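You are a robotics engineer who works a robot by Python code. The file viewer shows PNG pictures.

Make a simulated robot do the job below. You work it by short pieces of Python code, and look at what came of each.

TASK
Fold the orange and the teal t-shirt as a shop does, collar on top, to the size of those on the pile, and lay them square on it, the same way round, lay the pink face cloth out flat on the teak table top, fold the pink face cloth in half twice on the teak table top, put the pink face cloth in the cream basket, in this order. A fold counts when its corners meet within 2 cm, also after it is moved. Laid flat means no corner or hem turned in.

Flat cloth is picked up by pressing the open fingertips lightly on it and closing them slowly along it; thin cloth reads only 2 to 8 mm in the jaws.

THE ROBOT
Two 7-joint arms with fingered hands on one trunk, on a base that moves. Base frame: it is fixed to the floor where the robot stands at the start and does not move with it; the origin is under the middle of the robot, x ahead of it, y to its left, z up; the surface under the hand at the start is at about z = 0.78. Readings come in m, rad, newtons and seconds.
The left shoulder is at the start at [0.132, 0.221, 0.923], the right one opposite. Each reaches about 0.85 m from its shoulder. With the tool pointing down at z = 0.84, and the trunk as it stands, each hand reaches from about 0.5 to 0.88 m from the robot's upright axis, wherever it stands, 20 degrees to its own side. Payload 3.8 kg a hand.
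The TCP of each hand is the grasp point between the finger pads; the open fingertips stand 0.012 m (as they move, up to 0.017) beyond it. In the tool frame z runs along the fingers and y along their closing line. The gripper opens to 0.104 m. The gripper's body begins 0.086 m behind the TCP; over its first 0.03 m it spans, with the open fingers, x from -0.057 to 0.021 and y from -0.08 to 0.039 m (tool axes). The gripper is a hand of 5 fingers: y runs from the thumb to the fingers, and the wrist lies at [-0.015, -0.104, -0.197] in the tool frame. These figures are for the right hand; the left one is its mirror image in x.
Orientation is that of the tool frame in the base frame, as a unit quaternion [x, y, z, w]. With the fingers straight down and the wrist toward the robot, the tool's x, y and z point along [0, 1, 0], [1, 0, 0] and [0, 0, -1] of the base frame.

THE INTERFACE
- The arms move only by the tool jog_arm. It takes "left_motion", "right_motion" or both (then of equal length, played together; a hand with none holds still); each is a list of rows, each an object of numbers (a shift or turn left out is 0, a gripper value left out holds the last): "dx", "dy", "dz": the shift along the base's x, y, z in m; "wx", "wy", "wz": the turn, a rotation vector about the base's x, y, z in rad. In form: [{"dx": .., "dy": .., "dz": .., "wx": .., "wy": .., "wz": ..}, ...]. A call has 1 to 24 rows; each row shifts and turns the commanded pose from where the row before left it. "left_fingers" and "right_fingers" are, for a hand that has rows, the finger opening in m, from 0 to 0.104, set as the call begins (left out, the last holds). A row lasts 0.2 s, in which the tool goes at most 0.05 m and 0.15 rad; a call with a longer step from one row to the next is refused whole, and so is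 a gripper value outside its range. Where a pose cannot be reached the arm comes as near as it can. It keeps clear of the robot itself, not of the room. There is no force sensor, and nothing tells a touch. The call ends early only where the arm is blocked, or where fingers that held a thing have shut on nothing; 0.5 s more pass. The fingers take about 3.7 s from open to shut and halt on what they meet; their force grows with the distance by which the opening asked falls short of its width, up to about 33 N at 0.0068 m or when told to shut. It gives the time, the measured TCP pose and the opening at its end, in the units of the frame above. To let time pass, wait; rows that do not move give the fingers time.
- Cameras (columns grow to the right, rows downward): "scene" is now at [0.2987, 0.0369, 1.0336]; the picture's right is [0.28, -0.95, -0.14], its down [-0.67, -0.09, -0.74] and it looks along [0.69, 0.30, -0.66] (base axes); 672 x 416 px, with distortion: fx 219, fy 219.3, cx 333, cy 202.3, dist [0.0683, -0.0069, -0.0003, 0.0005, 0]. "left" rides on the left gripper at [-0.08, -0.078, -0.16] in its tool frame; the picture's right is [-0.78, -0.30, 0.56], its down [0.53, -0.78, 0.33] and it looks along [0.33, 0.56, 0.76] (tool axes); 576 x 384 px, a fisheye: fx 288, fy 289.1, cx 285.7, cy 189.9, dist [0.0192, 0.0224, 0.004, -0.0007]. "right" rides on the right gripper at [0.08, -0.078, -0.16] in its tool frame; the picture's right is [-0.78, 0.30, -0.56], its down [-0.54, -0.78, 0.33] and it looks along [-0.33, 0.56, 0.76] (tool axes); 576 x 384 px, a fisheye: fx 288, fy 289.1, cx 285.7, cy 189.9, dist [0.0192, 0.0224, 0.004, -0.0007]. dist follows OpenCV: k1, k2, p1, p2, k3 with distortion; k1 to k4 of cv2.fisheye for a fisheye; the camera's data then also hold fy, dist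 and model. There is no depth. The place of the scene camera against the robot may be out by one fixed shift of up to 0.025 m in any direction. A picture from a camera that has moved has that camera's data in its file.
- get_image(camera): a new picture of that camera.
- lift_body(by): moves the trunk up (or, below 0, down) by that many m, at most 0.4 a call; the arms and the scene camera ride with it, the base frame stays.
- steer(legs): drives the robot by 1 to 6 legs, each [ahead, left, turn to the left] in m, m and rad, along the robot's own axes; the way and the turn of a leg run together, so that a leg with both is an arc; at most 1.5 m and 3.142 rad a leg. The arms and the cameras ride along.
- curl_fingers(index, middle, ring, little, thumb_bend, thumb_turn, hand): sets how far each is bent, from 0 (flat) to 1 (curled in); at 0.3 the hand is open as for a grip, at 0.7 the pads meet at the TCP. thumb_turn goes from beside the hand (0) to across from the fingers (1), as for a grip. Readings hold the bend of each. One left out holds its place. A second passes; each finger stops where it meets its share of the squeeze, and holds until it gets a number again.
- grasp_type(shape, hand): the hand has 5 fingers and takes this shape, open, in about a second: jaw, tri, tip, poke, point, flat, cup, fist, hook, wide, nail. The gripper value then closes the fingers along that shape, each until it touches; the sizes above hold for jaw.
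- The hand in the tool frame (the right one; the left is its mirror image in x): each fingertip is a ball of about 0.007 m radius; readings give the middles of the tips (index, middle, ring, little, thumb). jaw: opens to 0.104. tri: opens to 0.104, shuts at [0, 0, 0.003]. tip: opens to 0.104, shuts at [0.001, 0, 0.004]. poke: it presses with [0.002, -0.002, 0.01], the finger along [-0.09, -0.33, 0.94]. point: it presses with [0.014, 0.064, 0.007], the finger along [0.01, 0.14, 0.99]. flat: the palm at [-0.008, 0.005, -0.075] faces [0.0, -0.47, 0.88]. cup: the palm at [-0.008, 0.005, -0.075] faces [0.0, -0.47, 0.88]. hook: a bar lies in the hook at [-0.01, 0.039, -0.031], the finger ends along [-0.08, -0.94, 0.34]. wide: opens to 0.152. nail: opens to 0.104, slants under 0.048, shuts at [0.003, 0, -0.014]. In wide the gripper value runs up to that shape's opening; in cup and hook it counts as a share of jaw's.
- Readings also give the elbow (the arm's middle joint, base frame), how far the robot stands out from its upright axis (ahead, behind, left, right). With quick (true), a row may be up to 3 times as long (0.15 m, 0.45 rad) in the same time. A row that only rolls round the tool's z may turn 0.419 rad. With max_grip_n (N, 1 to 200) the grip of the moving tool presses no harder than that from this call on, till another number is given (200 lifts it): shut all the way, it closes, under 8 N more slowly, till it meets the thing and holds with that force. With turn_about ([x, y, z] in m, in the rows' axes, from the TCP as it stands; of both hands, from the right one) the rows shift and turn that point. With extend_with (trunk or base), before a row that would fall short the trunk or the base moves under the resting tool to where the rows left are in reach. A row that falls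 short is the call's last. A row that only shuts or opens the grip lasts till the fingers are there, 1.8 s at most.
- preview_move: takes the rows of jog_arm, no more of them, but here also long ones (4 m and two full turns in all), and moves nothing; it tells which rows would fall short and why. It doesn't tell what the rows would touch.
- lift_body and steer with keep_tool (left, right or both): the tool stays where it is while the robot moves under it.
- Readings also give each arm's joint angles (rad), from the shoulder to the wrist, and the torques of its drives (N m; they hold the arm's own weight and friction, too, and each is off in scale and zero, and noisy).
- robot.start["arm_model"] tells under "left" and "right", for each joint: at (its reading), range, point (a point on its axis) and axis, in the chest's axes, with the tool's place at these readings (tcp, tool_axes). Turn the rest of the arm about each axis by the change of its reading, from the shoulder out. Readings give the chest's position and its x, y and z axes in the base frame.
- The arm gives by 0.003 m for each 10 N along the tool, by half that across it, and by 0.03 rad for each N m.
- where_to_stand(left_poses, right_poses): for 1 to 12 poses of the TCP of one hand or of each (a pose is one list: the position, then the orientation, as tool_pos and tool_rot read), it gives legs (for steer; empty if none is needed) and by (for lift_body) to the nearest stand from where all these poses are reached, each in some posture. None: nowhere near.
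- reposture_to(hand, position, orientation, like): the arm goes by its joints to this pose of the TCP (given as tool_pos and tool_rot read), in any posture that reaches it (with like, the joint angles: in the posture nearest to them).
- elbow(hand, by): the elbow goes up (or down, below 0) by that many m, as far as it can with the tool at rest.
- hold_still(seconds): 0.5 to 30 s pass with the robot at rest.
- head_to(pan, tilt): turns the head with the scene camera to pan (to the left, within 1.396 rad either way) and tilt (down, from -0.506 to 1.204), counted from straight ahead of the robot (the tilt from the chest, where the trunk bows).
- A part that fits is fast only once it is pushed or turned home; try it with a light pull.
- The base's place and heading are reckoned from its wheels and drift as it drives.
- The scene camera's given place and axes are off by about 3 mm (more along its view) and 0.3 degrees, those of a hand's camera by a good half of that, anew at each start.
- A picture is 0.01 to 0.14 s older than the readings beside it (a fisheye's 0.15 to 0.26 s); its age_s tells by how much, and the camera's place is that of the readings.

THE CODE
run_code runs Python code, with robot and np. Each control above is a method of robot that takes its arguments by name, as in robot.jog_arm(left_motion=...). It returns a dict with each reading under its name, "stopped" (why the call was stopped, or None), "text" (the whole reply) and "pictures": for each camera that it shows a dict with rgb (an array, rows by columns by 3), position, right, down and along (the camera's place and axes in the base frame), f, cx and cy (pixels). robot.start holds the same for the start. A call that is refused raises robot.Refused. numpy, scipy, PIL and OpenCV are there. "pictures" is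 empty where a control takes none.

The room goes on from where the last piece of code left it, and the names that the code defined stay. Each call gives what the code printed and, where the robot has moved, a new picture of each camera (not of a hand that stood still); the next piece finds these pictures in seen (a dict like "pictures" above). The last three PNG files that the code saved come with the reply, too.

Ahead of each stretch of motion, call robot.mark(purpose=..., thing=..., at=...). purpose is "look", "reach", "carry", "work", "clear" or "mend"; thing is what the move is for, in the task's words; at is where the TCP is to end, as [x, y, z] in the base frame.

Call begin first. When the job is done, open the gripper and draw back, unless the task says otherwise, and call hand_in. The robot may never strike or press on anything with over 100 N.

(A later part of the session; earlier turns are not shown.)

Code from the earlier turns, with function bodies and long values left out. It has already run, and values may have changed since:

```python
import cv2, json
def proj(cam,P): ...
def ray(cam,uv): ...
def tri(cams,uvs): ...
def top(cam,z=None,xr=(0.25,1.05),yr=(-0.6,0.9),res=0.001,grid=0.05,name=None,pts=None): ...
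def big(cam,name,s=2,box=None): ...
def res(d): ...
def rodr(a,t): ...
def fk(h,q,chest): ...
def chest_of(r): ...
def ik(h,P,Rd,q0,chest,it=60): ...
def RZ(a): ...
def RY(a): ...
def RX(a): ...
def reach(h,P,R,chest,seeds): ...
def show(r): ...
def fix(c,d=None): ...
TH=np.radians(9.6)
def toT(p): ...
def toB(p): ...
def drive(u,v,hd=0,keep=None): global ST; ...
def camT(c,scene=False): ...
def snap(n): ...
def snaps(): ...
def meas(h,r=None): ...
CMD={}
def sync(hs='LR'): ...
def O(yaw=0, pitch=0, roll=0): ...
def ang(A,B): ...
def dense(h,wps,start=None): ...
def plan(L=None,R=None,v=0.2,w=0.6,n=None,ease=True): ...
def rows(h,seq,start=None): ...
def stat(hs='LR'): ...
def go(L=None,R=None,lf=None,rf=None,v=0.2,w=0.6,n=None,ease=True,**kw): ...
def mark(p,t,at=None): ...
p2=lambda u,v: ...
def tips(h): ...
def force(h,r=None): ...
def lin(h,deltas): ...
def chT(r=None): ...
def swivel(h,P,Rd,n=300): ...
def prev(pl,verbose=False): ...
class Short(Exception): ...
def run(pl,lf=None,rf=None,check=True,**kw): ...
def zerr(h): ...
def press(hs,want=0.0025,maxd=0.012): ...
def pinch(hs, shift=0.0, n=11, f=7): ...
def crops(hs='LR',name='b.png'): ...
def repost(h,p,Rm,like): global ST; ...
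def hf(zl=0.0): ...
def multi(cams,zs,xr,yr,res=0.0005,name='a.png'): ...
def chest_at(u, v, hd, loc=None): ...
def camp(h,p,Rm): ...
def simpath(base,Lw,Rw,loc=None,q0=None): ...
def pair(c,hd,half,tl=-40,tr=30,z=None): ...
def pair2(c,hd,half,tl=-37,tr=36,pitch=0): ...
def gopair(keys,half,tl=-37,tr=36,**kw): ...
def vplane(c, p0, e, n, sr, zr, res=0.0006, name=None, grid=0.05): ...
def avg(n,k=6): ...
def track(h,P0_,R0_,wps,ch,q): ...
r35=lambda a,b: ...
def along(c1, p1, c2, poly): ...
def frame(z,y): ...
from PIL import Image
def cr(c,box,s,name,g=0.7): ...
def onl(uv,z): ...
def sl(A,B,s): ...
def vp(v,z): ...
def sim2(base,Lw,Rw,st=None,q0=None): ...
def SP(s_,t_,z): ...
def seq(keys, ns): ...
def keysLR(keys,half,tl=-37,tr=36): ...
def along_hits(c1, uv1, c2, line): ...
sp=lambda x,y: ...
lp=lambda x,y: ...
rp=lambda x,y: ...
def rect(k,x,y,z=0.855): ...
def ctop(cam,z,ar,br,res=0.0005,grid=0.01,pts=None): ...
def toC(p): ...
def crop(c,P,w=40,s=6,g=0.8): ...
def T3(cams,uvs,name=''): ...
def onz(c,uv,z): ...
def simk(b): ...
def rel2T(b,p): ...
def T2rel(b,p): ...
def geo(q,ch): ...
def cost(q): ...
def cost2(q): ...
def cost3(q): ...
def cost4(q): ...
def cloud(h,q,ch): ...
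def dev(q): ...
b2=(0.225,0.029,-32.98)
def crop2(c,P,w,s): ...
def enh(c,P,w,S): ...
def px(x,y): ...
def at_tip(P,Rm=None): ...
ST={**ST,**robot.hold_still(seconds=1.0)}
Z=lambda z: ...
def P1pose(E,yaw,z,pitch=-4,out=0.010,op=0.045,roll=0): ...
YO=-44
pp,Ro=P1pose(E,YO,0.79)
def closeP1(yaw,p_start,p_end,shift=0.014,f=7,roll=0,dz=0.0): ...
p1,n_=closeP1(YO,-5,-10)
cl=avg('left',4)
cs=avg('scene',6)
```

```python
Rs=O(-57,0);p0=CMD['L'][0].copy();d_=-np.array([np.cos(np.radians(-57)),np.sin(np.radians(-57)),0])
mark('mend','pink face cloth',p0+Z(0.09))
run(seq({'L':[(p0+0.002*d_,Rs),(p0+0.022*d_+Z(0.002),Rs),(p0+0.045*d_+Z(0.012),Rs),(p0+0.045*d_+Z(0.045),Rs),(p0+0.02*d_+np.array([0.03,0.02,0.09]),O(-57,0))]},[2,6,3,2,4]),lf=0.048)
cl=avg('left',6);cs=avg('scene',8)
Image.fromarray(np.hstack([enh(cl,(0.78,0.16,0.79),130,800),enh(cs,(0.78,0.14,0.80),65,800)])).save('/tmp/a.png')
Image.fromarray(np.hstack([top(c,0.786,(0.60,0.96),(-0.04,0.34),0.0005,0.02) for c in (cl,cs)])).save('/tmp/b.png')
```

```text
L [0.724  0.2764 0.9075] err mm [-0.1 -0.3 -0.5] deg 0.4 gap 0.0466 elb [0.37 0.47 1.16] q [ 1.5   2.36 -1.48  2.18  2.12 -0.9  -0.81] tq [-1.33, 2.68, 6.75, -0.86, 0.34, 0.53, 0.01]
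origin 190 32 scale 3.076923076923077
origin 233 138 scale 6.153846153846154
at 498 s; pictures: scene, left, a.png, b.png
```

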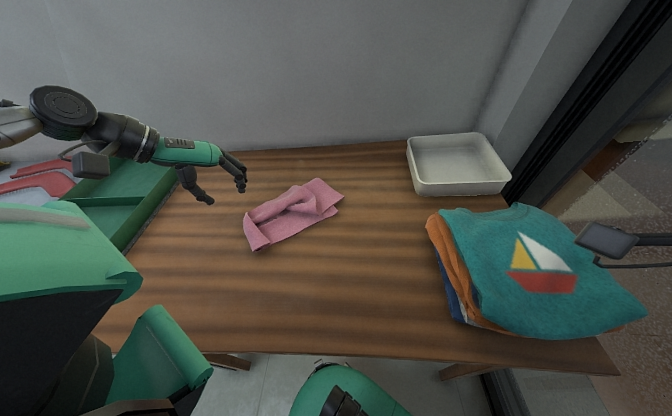

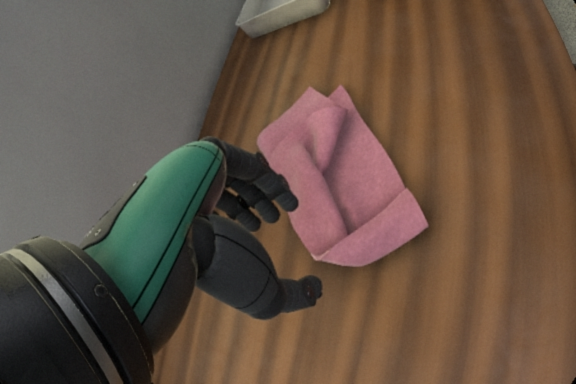

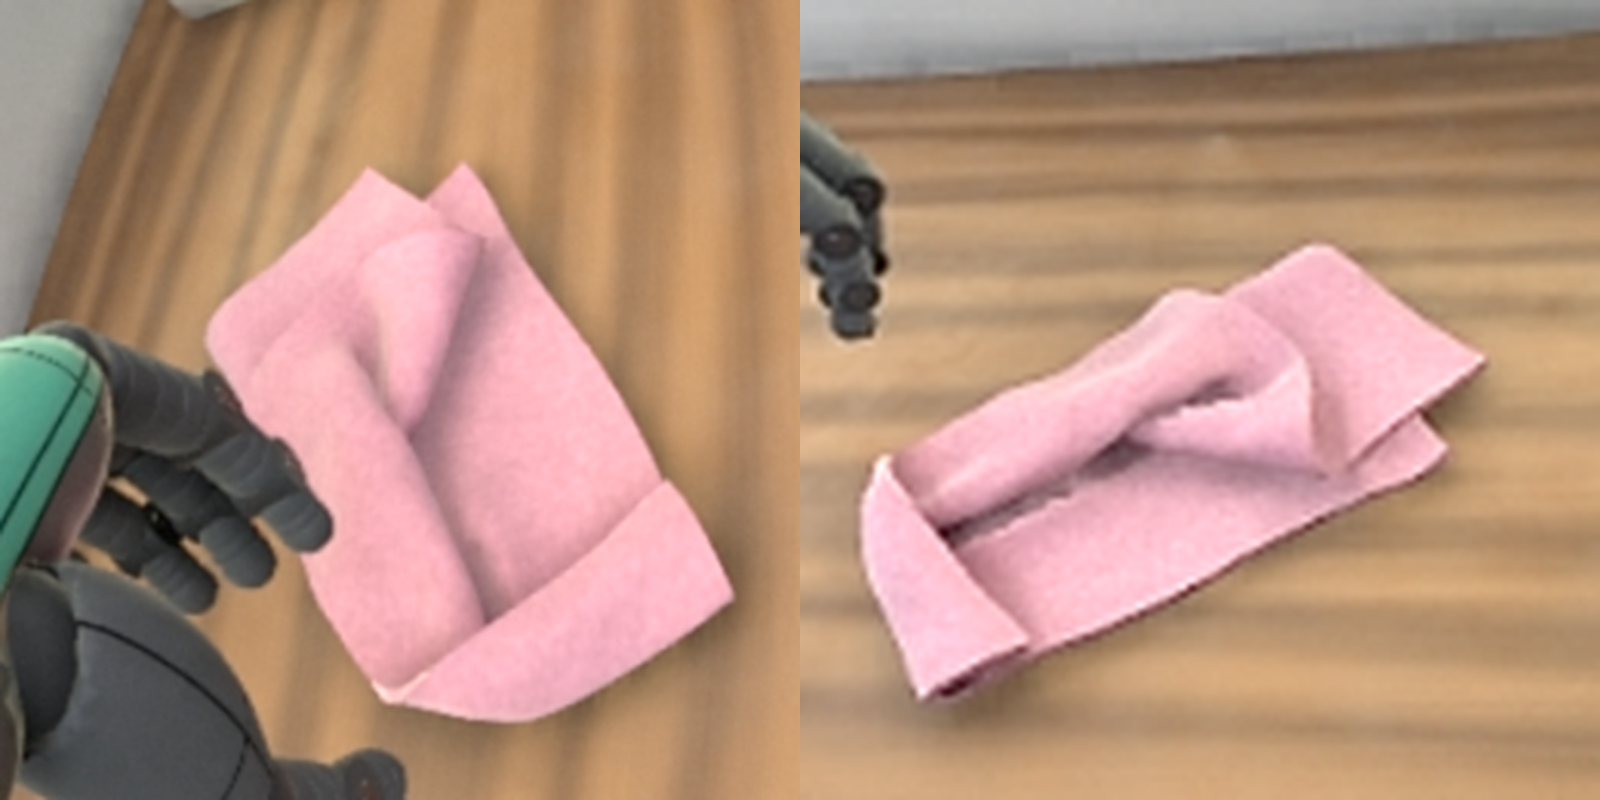

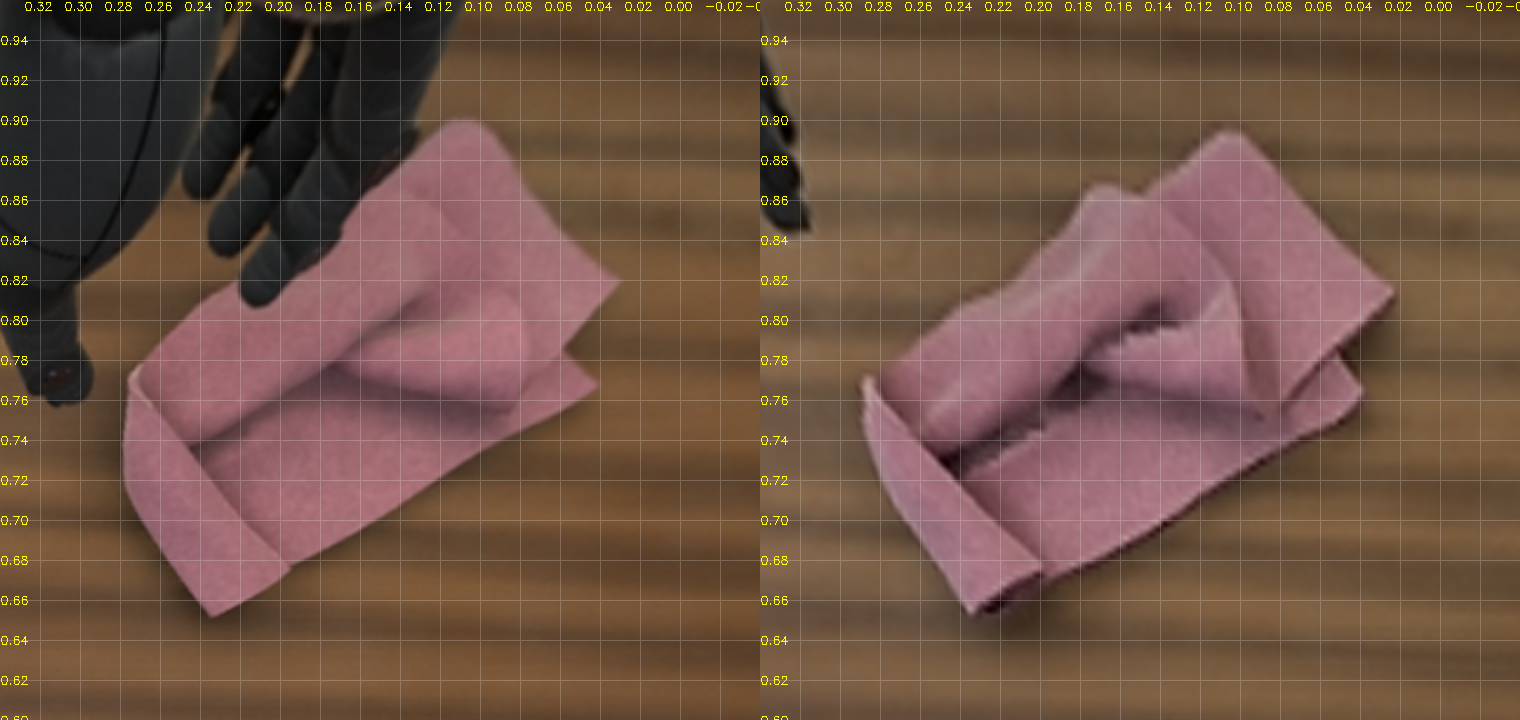

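```python
YO=-149;E=np.array([0.699,0.155])
pp,Ro=P1pose(E,YO,0.79,pitch=-1,out=0.008,op=0.042)
_=sim2(b2,[(pp+Z(0.06),O(-125,0)),(pp+Z(0.03),Ro),(pp,Ro),(pp+np.array([0.03,0.03,0.12]),O(-135,8)),((0.79,0.27,1.08),O(-95,25)),((0.80,0.25,1.02),O(-88,20)),((0.80,0.15,0.93),O(-88,10)),((0.80,0.04,0.805),O(-88,0))],None)
mark('mend','pink face cloth',pp)
go(L=[(pp+np.array([0.005,0.03,0.075]),O(-125,0)),(pp+Z(0.035),Ro)],lf=0.042,v=0.15,w=0.7)
tp=tips('L');print(tp.round(4))
cl=avg('left',6);cs=avg('scene',6)
Image.fromarray(np.hstack([top(c,0.783,(0.63,0.83),(0.05,0.27),0.0003,0.01,pts=tp) for c in (cl,cs)])).save('/tmp/b.png')
```

```text
L 0 e0.000 m0.58(j4) elb [0.53 0.44 1.11] wr [0.79 0.24 1.05] q [ 1.56  1.76 -1.59  1.94  2.19 -1.33 -1.58]
L 1 e0.000 m0.52(j6) elb [0.57 0.42 1.1 ] wr [0.81 0.2  1.02] q [ 1.54  1.6  -1.61  1.84  2.12 -1.49 -1.89]
L 2 e0.000 m0.59(j6) elb [0.58 0.41 1.1 ] wr [0.81 0.2  0.99] q [ 1.49  1.57 -1.66  1.81  2.11 -1.42 -1.94]
L 3 e0.000 m0.32(j6) elb [0.56 0.43 1.11] wr [0.85 0.28 1.09] q [ 1.63  1.67 -1.51  1.66  2.34 -1.68 -1.78]
L 4 e0.000 m0.25(j5) elb [0.51 0.45 1.12] wr [0.82 0.45 1.21] q [ 1.78  1.86 -1.28  1.41  2.61 -1.69 -1.29]
L 5 e0.000 m0.32(j5) elb [0.49 0.46 1.12] wr [0.81 0.42 1.17] q [ 1.73  1.93 -1.39  1.58  2.54 -1.45 -1.29]
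L 6 e0.000 m0.54(j5) elb [0.52 0.45 1.12] wr [0.81 0.29 1.11] q [ 1.62  1.81 -1.47  1.83  2.32 -1.1  -1.14]
L 7 e0.000 m0.70(j4) elb [0.61 0.39 1.09] wr [0.81 0.14 1.  ] q [ 1.49  1.45 -1.59  1.82  1.94 -0.8  -0.83]
L [0.7158 0.1652 0.8244] err mm [-0.8 -0.3 -0.6] deg 0.5 gap 0.0418 elb [0.57 0.42 1.11] q [ 1.48  1.61 -1.55  1.85  2.12 -1.49 -1.89] tq [6.05, 3.45, 6.83, 0.48, 0.59, -0.27, 0.01]
[[0.6894 0.1558 0.8199]
 [0.6976 0.1417 0.8202]
 [0.705  0.1273 0.8239]
 [0.7106 0.1121 0.8359]
 [0.74   0.1798 0.8214]]
at 501 s; pictures: scene, left, b.png
```

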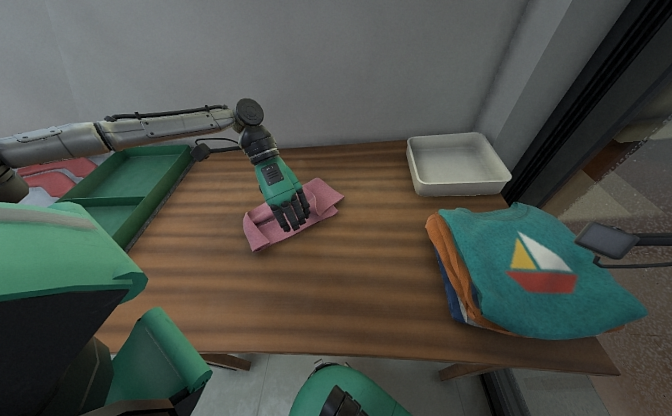

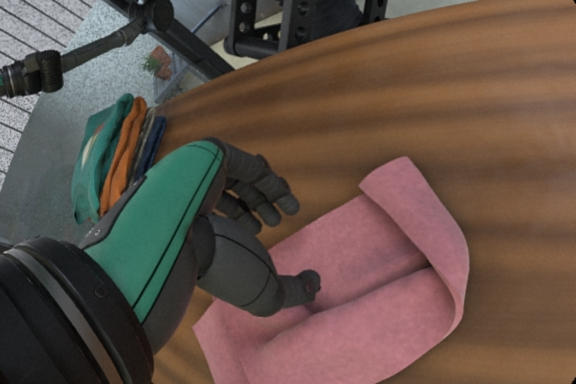

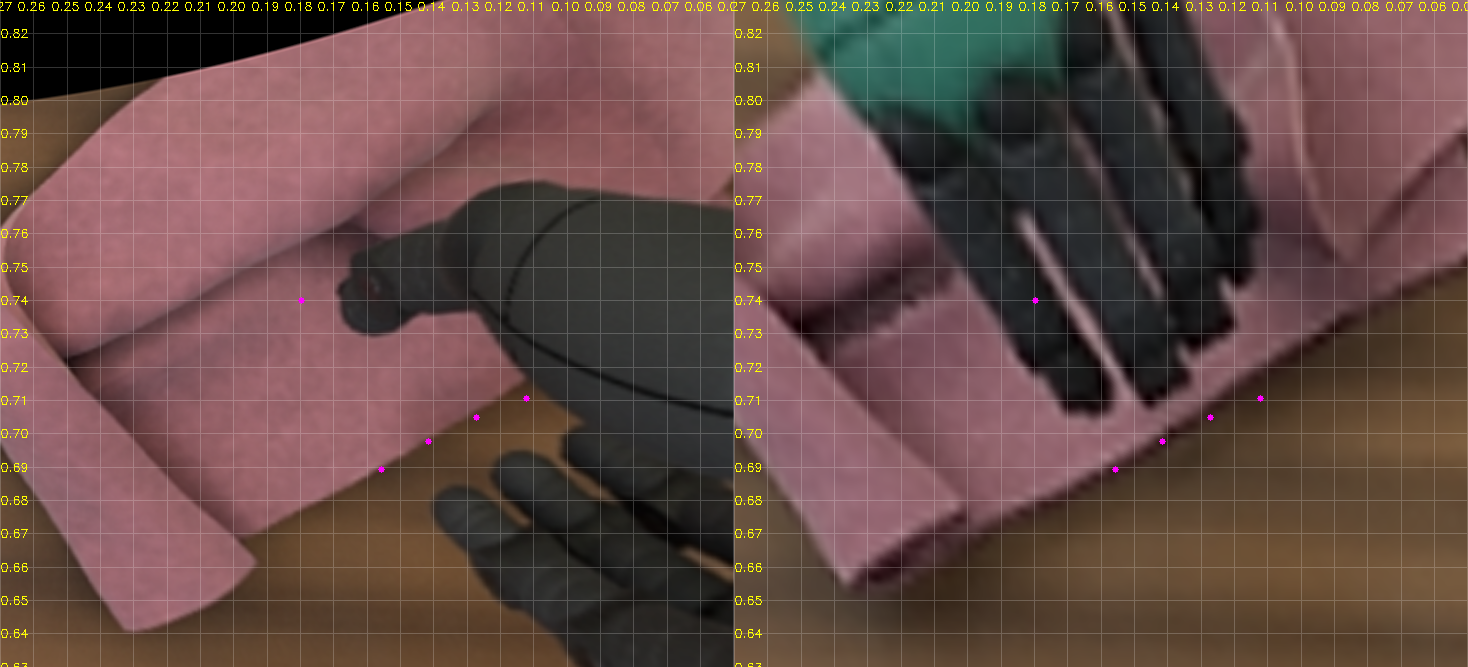

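```python
n_=np.array([np.cos(np.radians(YO)),np.sin(np.radians(YO)),0]);pp=pp+0.007*n_
Ro=O(YO,-1.5,0)
run(seq({'L':[(pp+Z(0.007),Ro),(pp+Z(-0.001),Ro)]},[3,2]),check=False)
press('L',want=0.0028,maxd=0.005);print(tips('L').round(4))
mark('mend','pink face cloth',(0.79,0.27,1.08))
p1,n_=closeP1(YO,-1.5,-4,shift=0.014)
run(seq({'L':[(p1+Z(0.008),O(YO,-4)),(p1-0.003*n_+Z(0.03),O(YO,-2))]},[2,3]),check=False)
t=ST['left_fingertips'];print(t)
cl=avg('left',3);cs=avg('scene',4)
Image.fromarray(np.hstack([enh(cl,(0.73,0.17,0.81),100,700),enh(cs,(0.74,0.16,0.81),55,700)])).save('/tmp/a.png')
```

```text
L [0.7095 0.1614 0.7923] err mm [-1.1 -0.5  3.3] deg 0.6 gap 0.0421 elb [0.58 0.41 1.1 ] q [ 1.42  1.59 -1.58  1.85  2.09 -1.4  -1.92] tq [4.07, 2.41, 4.75, 0.18, 0.03, 0.4, -0.09]
L [0.7095 0.1614 0.7923] err mm [-1.1 -0.5  3.3] deg 0.6 gap 0.0421 elb [0.58 0.41 1.1 ] q [ 1.42  1.59 -1.58  1.85  2.09 -1.4  -1.92] tq [4.07, 2.41, 4.75, 0.18, 0.03, 0.4, -0.09]
[[0.6831 0.152  0.7875]
 [0.6914 0.1379 0.7879]
 [0.6988 0.1235 0.7916]
 [0.7043 0.1083 0.8037]
 [0.734  0.1767 0.7904]]
L [0.7224 0.1678 0.7924] err mm [-0.2 -1.4  3.4] deg 0.6 gap 0.0 elb [0.58 0.41 1.1 ] q [ 1.43  1.59 -1.57  1.83  2.06 -1.41 -1.92] tq [3.86, 2.95, 3.83, 0.55, 0.16, -0.16, 0.02]
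[[-0.0063, 0.0047, 0.0043], [0.0108, 0.0024, 0.005], [0.0272, -0.0005, 0.0005], [0.0432, 0.0014, -0.0115], [-0.0018, -0.0129, 0.0034]]
L [0.7257 0.1712 0.8185] err mm [ 0.6  0.5 -0.5] deg 0.6 gap 0.0 elb [0.57 0.41 1.1 ] q [ 1.45  1.6  -1.52  1.82  2.1  -1.49 -1.92] tq [6.32, 3.02, 6.81, 0.11, 0.59, -0.26, 0.05]
[[-0.0053, 0.0048, 0.0052], [0.0117, 0.0017, 0.0051], [0.0272, -0.0005, 0.0005], [0.0432, 0.0014, -0.0115], [-0.0013, -0.0121, 0.0037]]
origin 196 152 scale 3.5
origin 232 158 scale 6.363636363636363
at 506 s; pictures: scene, left, a.png
```

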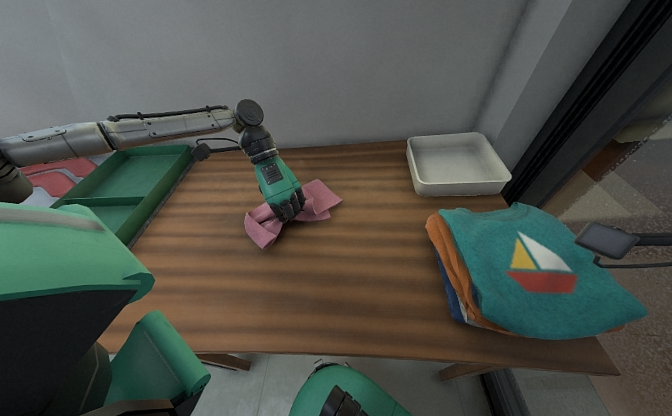

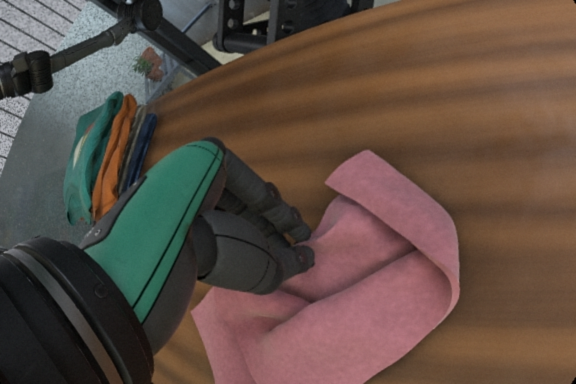

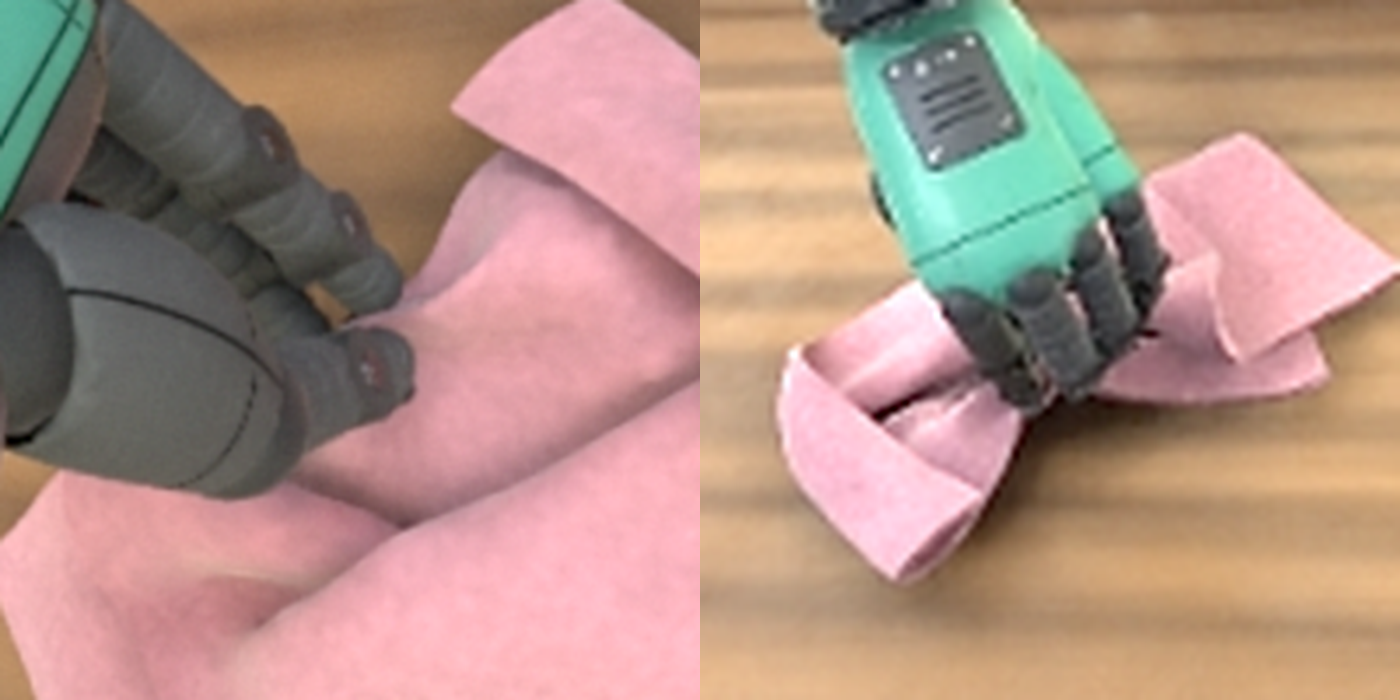

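```python
mark('mend','pink face cloth',(0.79,0.27,1.075))
go(L=[((0.745,0.185,0.91),O(-138,6)),((0.775,0.225,1.01),O(-112,16)),((0.79,0.27,1.075),O(-92,22))],v=0.15,w=0.6)
print(ST['left_fingertips'])
ST={**ST,**robot.hold_still(seconds=0.8)}
cl=avg('left',4);cs=avg('scene',4)
Image.fromarray(np.hstack([cv2.resize(cl['rgb'],(1050,700)),enh(cs,(0.79,0.27,0.93),75,700)])).save('/tmp/a.png')
```

```text
L [0.7895 0.2696 1.0752] err mm [-0.5 -0.4  0.2] deg 0.5 gap 0.0 elb [0.5  0.46 1.12] q [ 1.76  1.89 -1.26  1.47  2.56 -1.64 -1.25] tq [2.61, -0.39, 7.15, 0.15, 0.91, 0.3, -0.04]
[[-0.0066, 0.0052, 0.005], [0.0114, 0.0023, 0.0062], [0.0272, -0.0005, 0.0005], [0.0432, 0.0014, -0.0115], [0.0004, -0.0112, 0.004]]
origin 154 90 scale 4.666666666666667
at 510 s; pictures: scene, left, a.png
```

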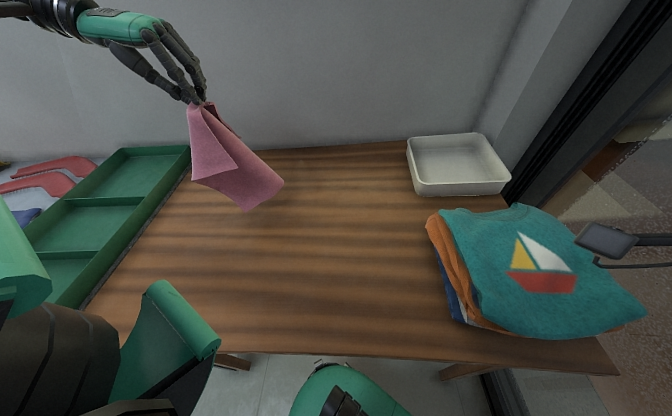

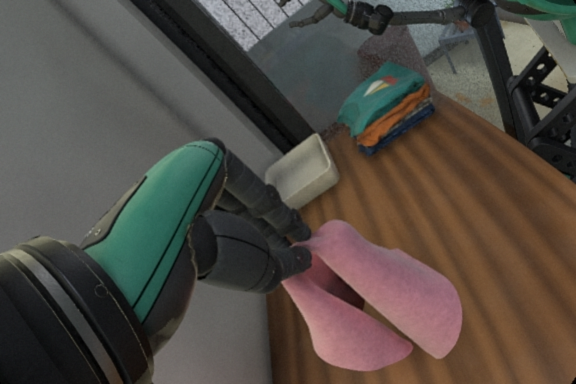

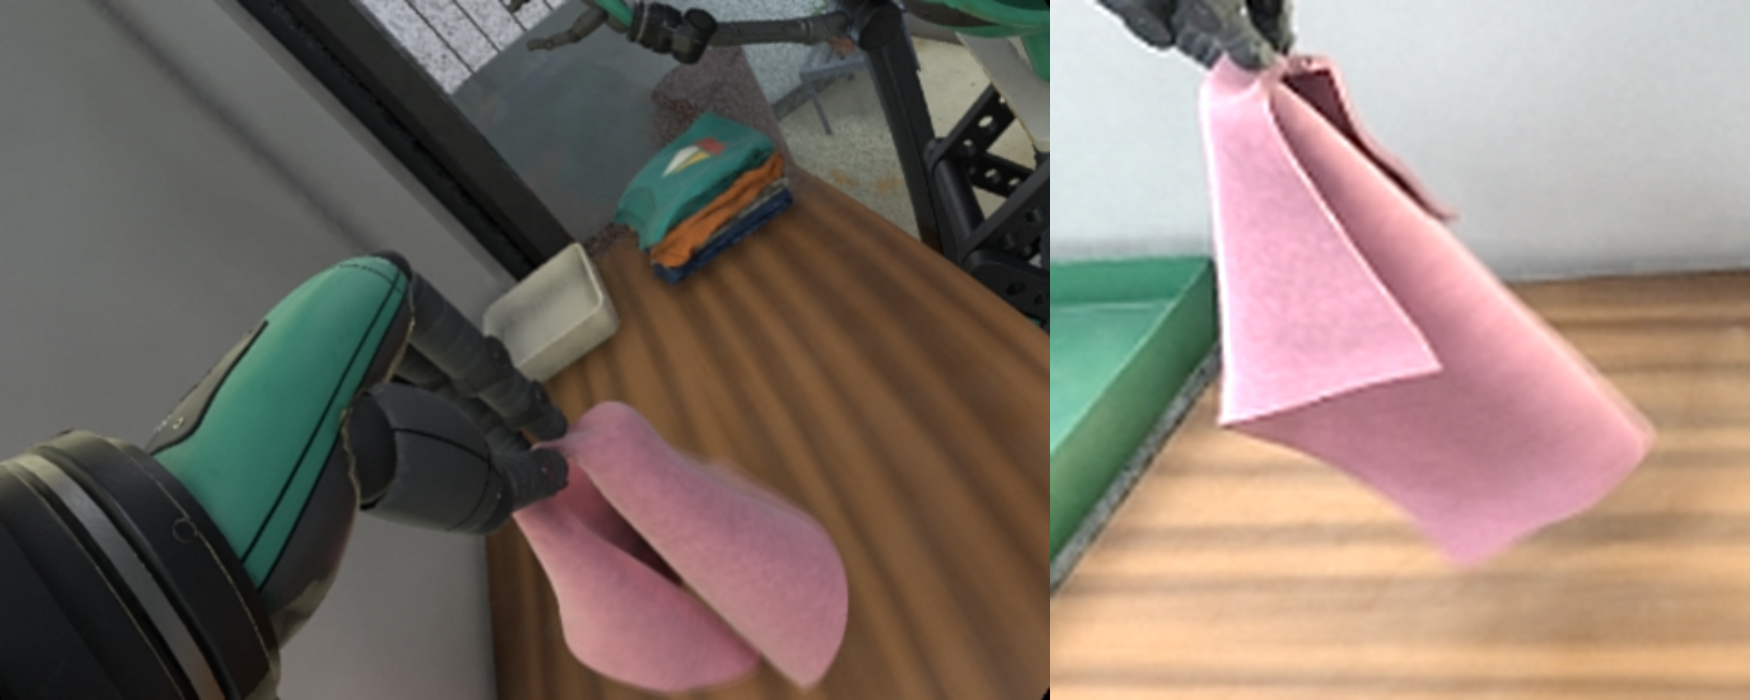

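```python
mark('mend','pink face cloth',(0.80,0.03,0.81))
go(L=[((0.795,0.265,1.03),O(-90,20)),((0.80,0.21,0.975),O(-89,15)),((0.80,0.14,0.91),O(-88,9)),((0.80,0.08,0.86),O(-88,4))],v=0.13)
cl=avg('left',4);cs=avg('scene',4)
Image.fromarray(np.hstack([cv2.resize(cl['rgb'],(1050,700)),enh(cs,(0.80,0.17,0.81),65,700)])).save('/tmp/a.png')
```

```text
L [0.7998 0.0795 0.8599] err mm [-0.2 -0.5 -0.1] deg 0.5 gap 0.0 elb [0.57 0.42 1.11] q [ 1.53  1.62 -1.53  1.87  2.1  -0.89 -0.96] tq [7.28, 2.81, 7.64, 0.41, 0.56, 0.53, -0.04]
origin 223 131 scale 5.384615384615385
at 514 s; pictures: scene, left, a.png
```

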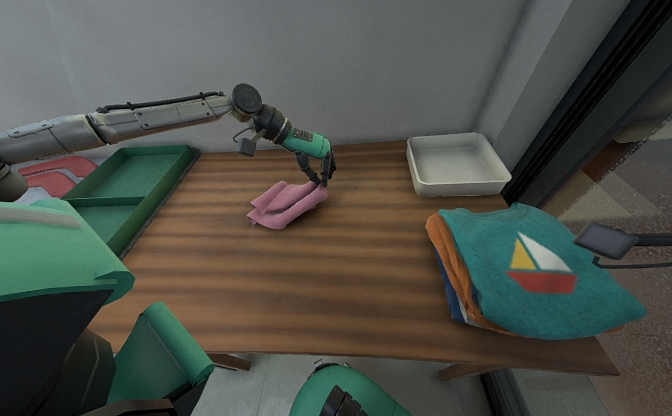

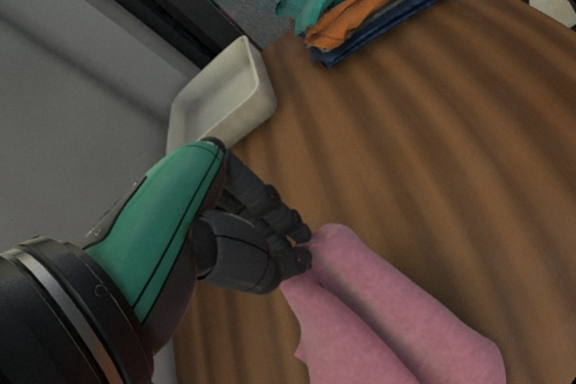

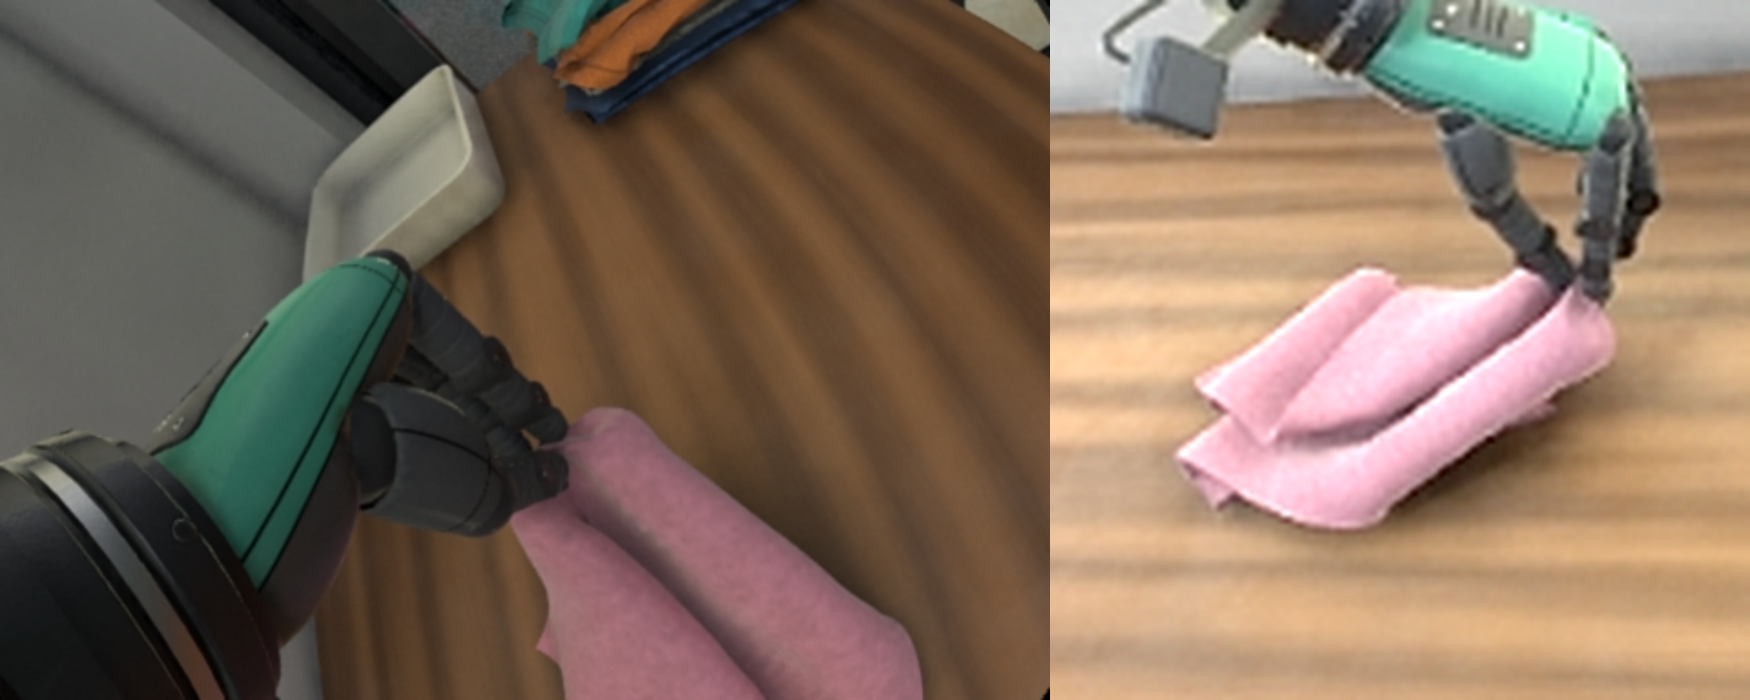

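```python
mark('mend','pink face cloth',(0.77,0.31,1.075))
go(L=[((0.795,0.14,0.97),O(-88,12)),((0.785,0.23,1.06),O(-88,20)),((0.77,0.31,1.078),O(-88,24))],v=0.18)
drive(0.20,0.17,0,keep='left');sync();stat()
ST={**ST,**robot.head_to(pan=0.12,tilt=0.45)}
print(ST['left_fingertips'])
cl=avg('left',4);cs=avg('scene',4)
Image.fromarray(np.hstack([cv2.resize(cl['rgb'],(1050,700)),enh(cs,(0.77,0.31,0.94),80,700)])).save('/tmp/a.png')
```

```text
L [0.7698 0.3104 1.0776] err mm [-0.2  0.4 -0.4] deg 0.6 gap 0.0 elb [0.46 0.46 1.11] q [ 1.81  2.01 -1.28  1.48  2.58 -1.67 -1.26] tq [0.71, -1.25, 7.42, 0.3, 0.91, 0.31, 0.05]
base [0.197 0.169 0.   ] 1.46 None
L [0.7649 0.321  1.078 ] err mm [0. 0. 0.] deg 0.0 gap 0.0 elb [0.47 0.59 1.13] q [ 1.8   0.84 -1.33  1.26  2.45 -1.33 -1.09] tq [14.92, 0.08, 7.47, 0.26, 0.92, 0.49, 0.0]
R [0.7505 0.1196 1.1375] err mm [0. 0. 0.] deg 0.0 gap 0.0396 elb [ 0.37 -0.16  0.86] q [ 0.49  0.44 -0.54  2.1   1.27  0.48 -0.88] tq [13.49, 0.2, 3.79, 4.2, -0.28, 0.62, -0.04]
[[-0.007, 0.0053, 0.0054], [0.0114, 0.0023, 0.0062], [0.0272, -0.0005, 0.0005], [0.0432, 0.0014, -0.0115], [0.0004, -0.0107, 0.0045]]
origin 227 133 scale 4.375
at 524 s; pictures: scene, right, left, a.png
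```

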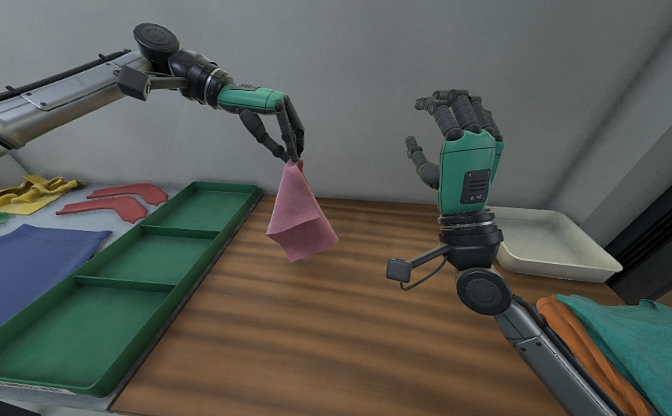

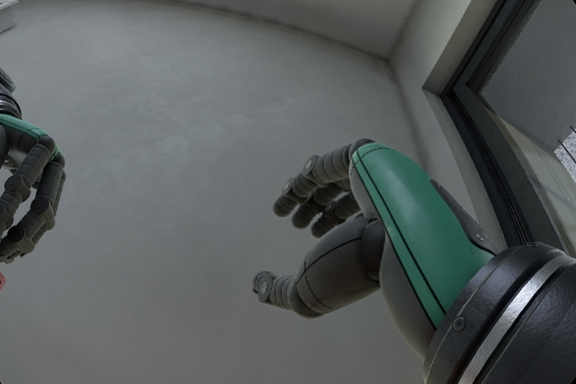

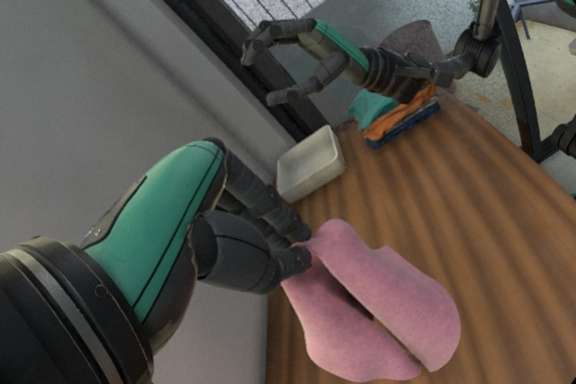

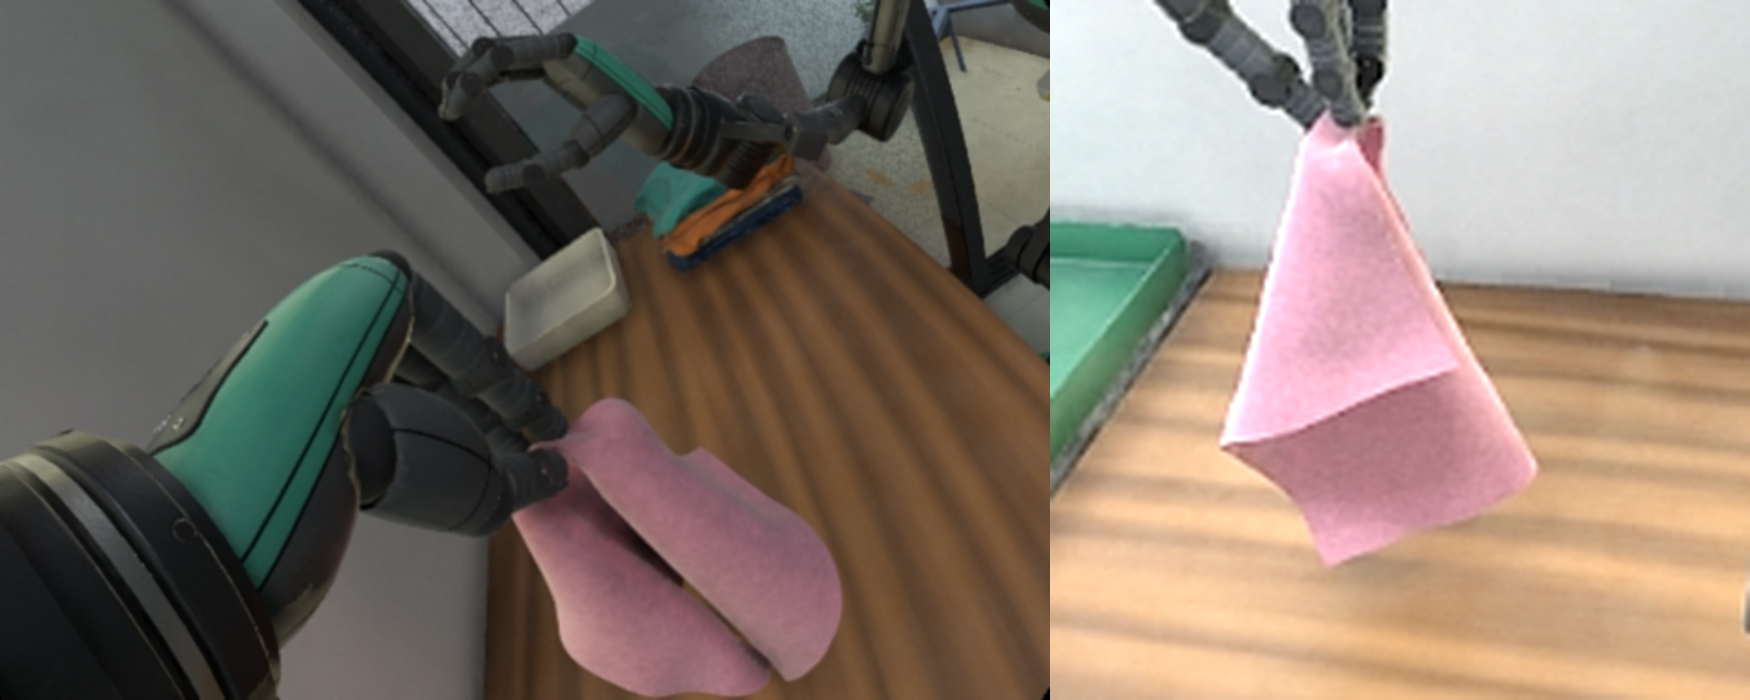

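```python
A_,e=tri([cl,cs],[(382.5,245.5),(319.8,217.3)]);print(A_.round(3),e)
Cr,e=tri([cl,cs],[(432,372),(266.3,234)]);print(Cr.round(3),e)
x,y,h=ST['robot x, y, heading'];b3=(*toT([x,y,0])[:2],np.degrees(h-TH))
RA=frame((0,1,0.0),(1,0,0))
_=sim2(b3,None,[((0.75,0.13,1.02),frame((0.4,1,0.1),(1,0,0.5))),(A_+[0,-0.08,0.0],RA),(A_+[0,0.025,0.012],RA),((0.74,0.17,1.12),frame((0.45,0.6,-0.6),(1,0,0.6)))])
```

```text
[0.731 0.27  0.968] [0.0029, 0.0029]
[0.731 0.39  0.911] [0.0052, 0.0052]
R 0 e0.000 m0.47(j4) elb [ 0.33 -0.18  0.85] wr [ 0.6  -0.02  0.94] q [ 0.31  0.5  -0.39  2.04  2.08  0.02 -0.29]
R 1 e0.000 m0.23(j5) elb [ 0.42 -0.26  0.97] wr [ 0.63 -0.01  0.95] q [ 0.91  0.89 -1.07  1.96  2.63  0.03 -0.02]
R 2 e0.000 m0.15(j5) elb [ 0.48 -0.2   0.97] wr [0.63 0.1  0.97] q [ 1.16  0.63 -1.32  1.87  2.71  0.27 -0.06]
R 3 e0.060 m0.03(j5) elb [ 0.43 -0.24  1.26] wr [0.6  0.01 1.13] q [ 2.63  0.79 -2.46  2.2   2.83  0.6  -0.15]
at 524 s; pictures: none, as the robot has not moved
```

```python
RA=frame((0,0.95,-0.3),(1,0,0))
G=np.array([0.718,0.292,0.981])
mark('mend','pink face cloth',G)
go(R=[((0.735,0.15,1.07),frame((0.45,1,0.05),(1,-0.3,0.7))),(G-0.075*RA[:,2],RA)],rf=0.04,v=0.2,w=0.7)
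cR=avg('right',4);cl=avg('left',4);cs=avg('scene',4)
Image.fromarray(np.hstack([cv2.resize(cR['rgb'],(1050,700)),enh(cs,(0.75,0.28,0.97),70,700)])).save('/tmp/a.png')
print(proj(cR,A_),cR['position'])
```

```text
R [0.7186 0.2201 1.0038] err mm [ 0.6 -0.3  0.2] deg 0.2 gap 0.0396 elb [ 0.48 -0.25  1.16] q [ 2.07  0.85 -2.11  2.09  2.86  0.32  0.23] tq [18.05, -0.95, 7.52, -0.72, -0.31, 0.54, -0.03]
origin 247 139 scale 5.0
[264.66004375 252.92205854] [0.64047423 0.09177412 1.1279    ]
at 528 s; pictures: scene, right, a.png
```

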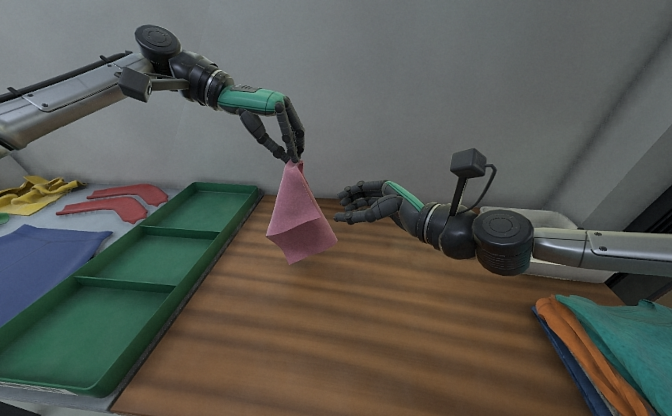

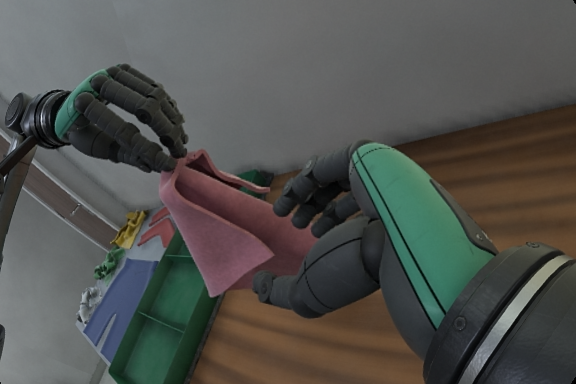

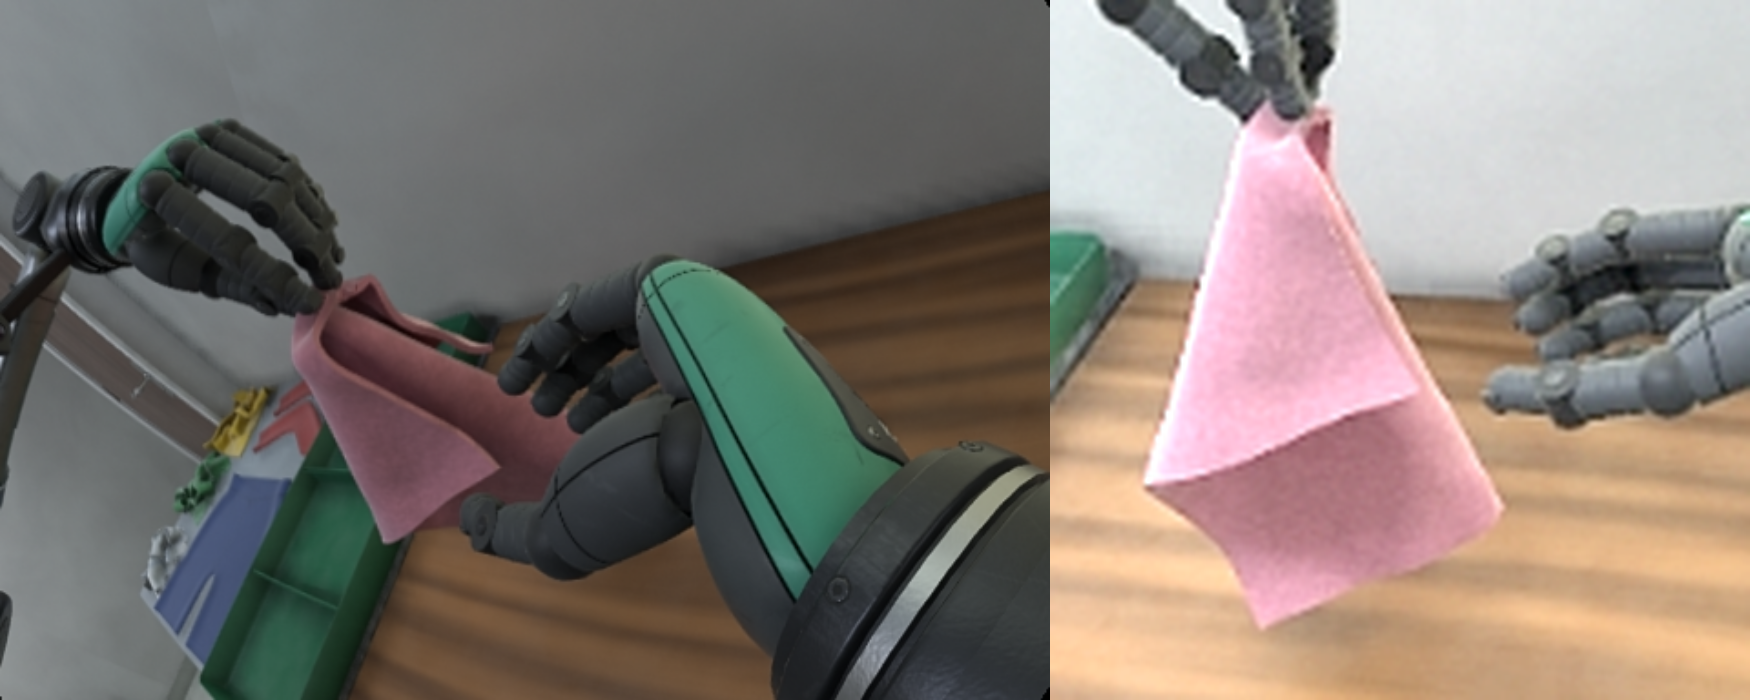

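```python
cs=avg('scene');cl=avg('left');cR=avg('right')
Image.fromarray(cv2.resize(cs['rgb'],None,fx=2,fy=2,interpolation=cv2.INTER_CUBIC)).save('s.png')
Image.fromarray(cv2.resize(cl['rgb'],None,fx=2,fy=2,interpolation=cv2.INTER_CUBIC)).save('l.png')
Image.fromarray(cv2.resize(cR['rgb'],None,fx=2,fy=2,interpolation=cv2.INTER_CUBIC)).save('r.png')
```

```text
at 529 s; pictures: s.png, l.png, r.png
```

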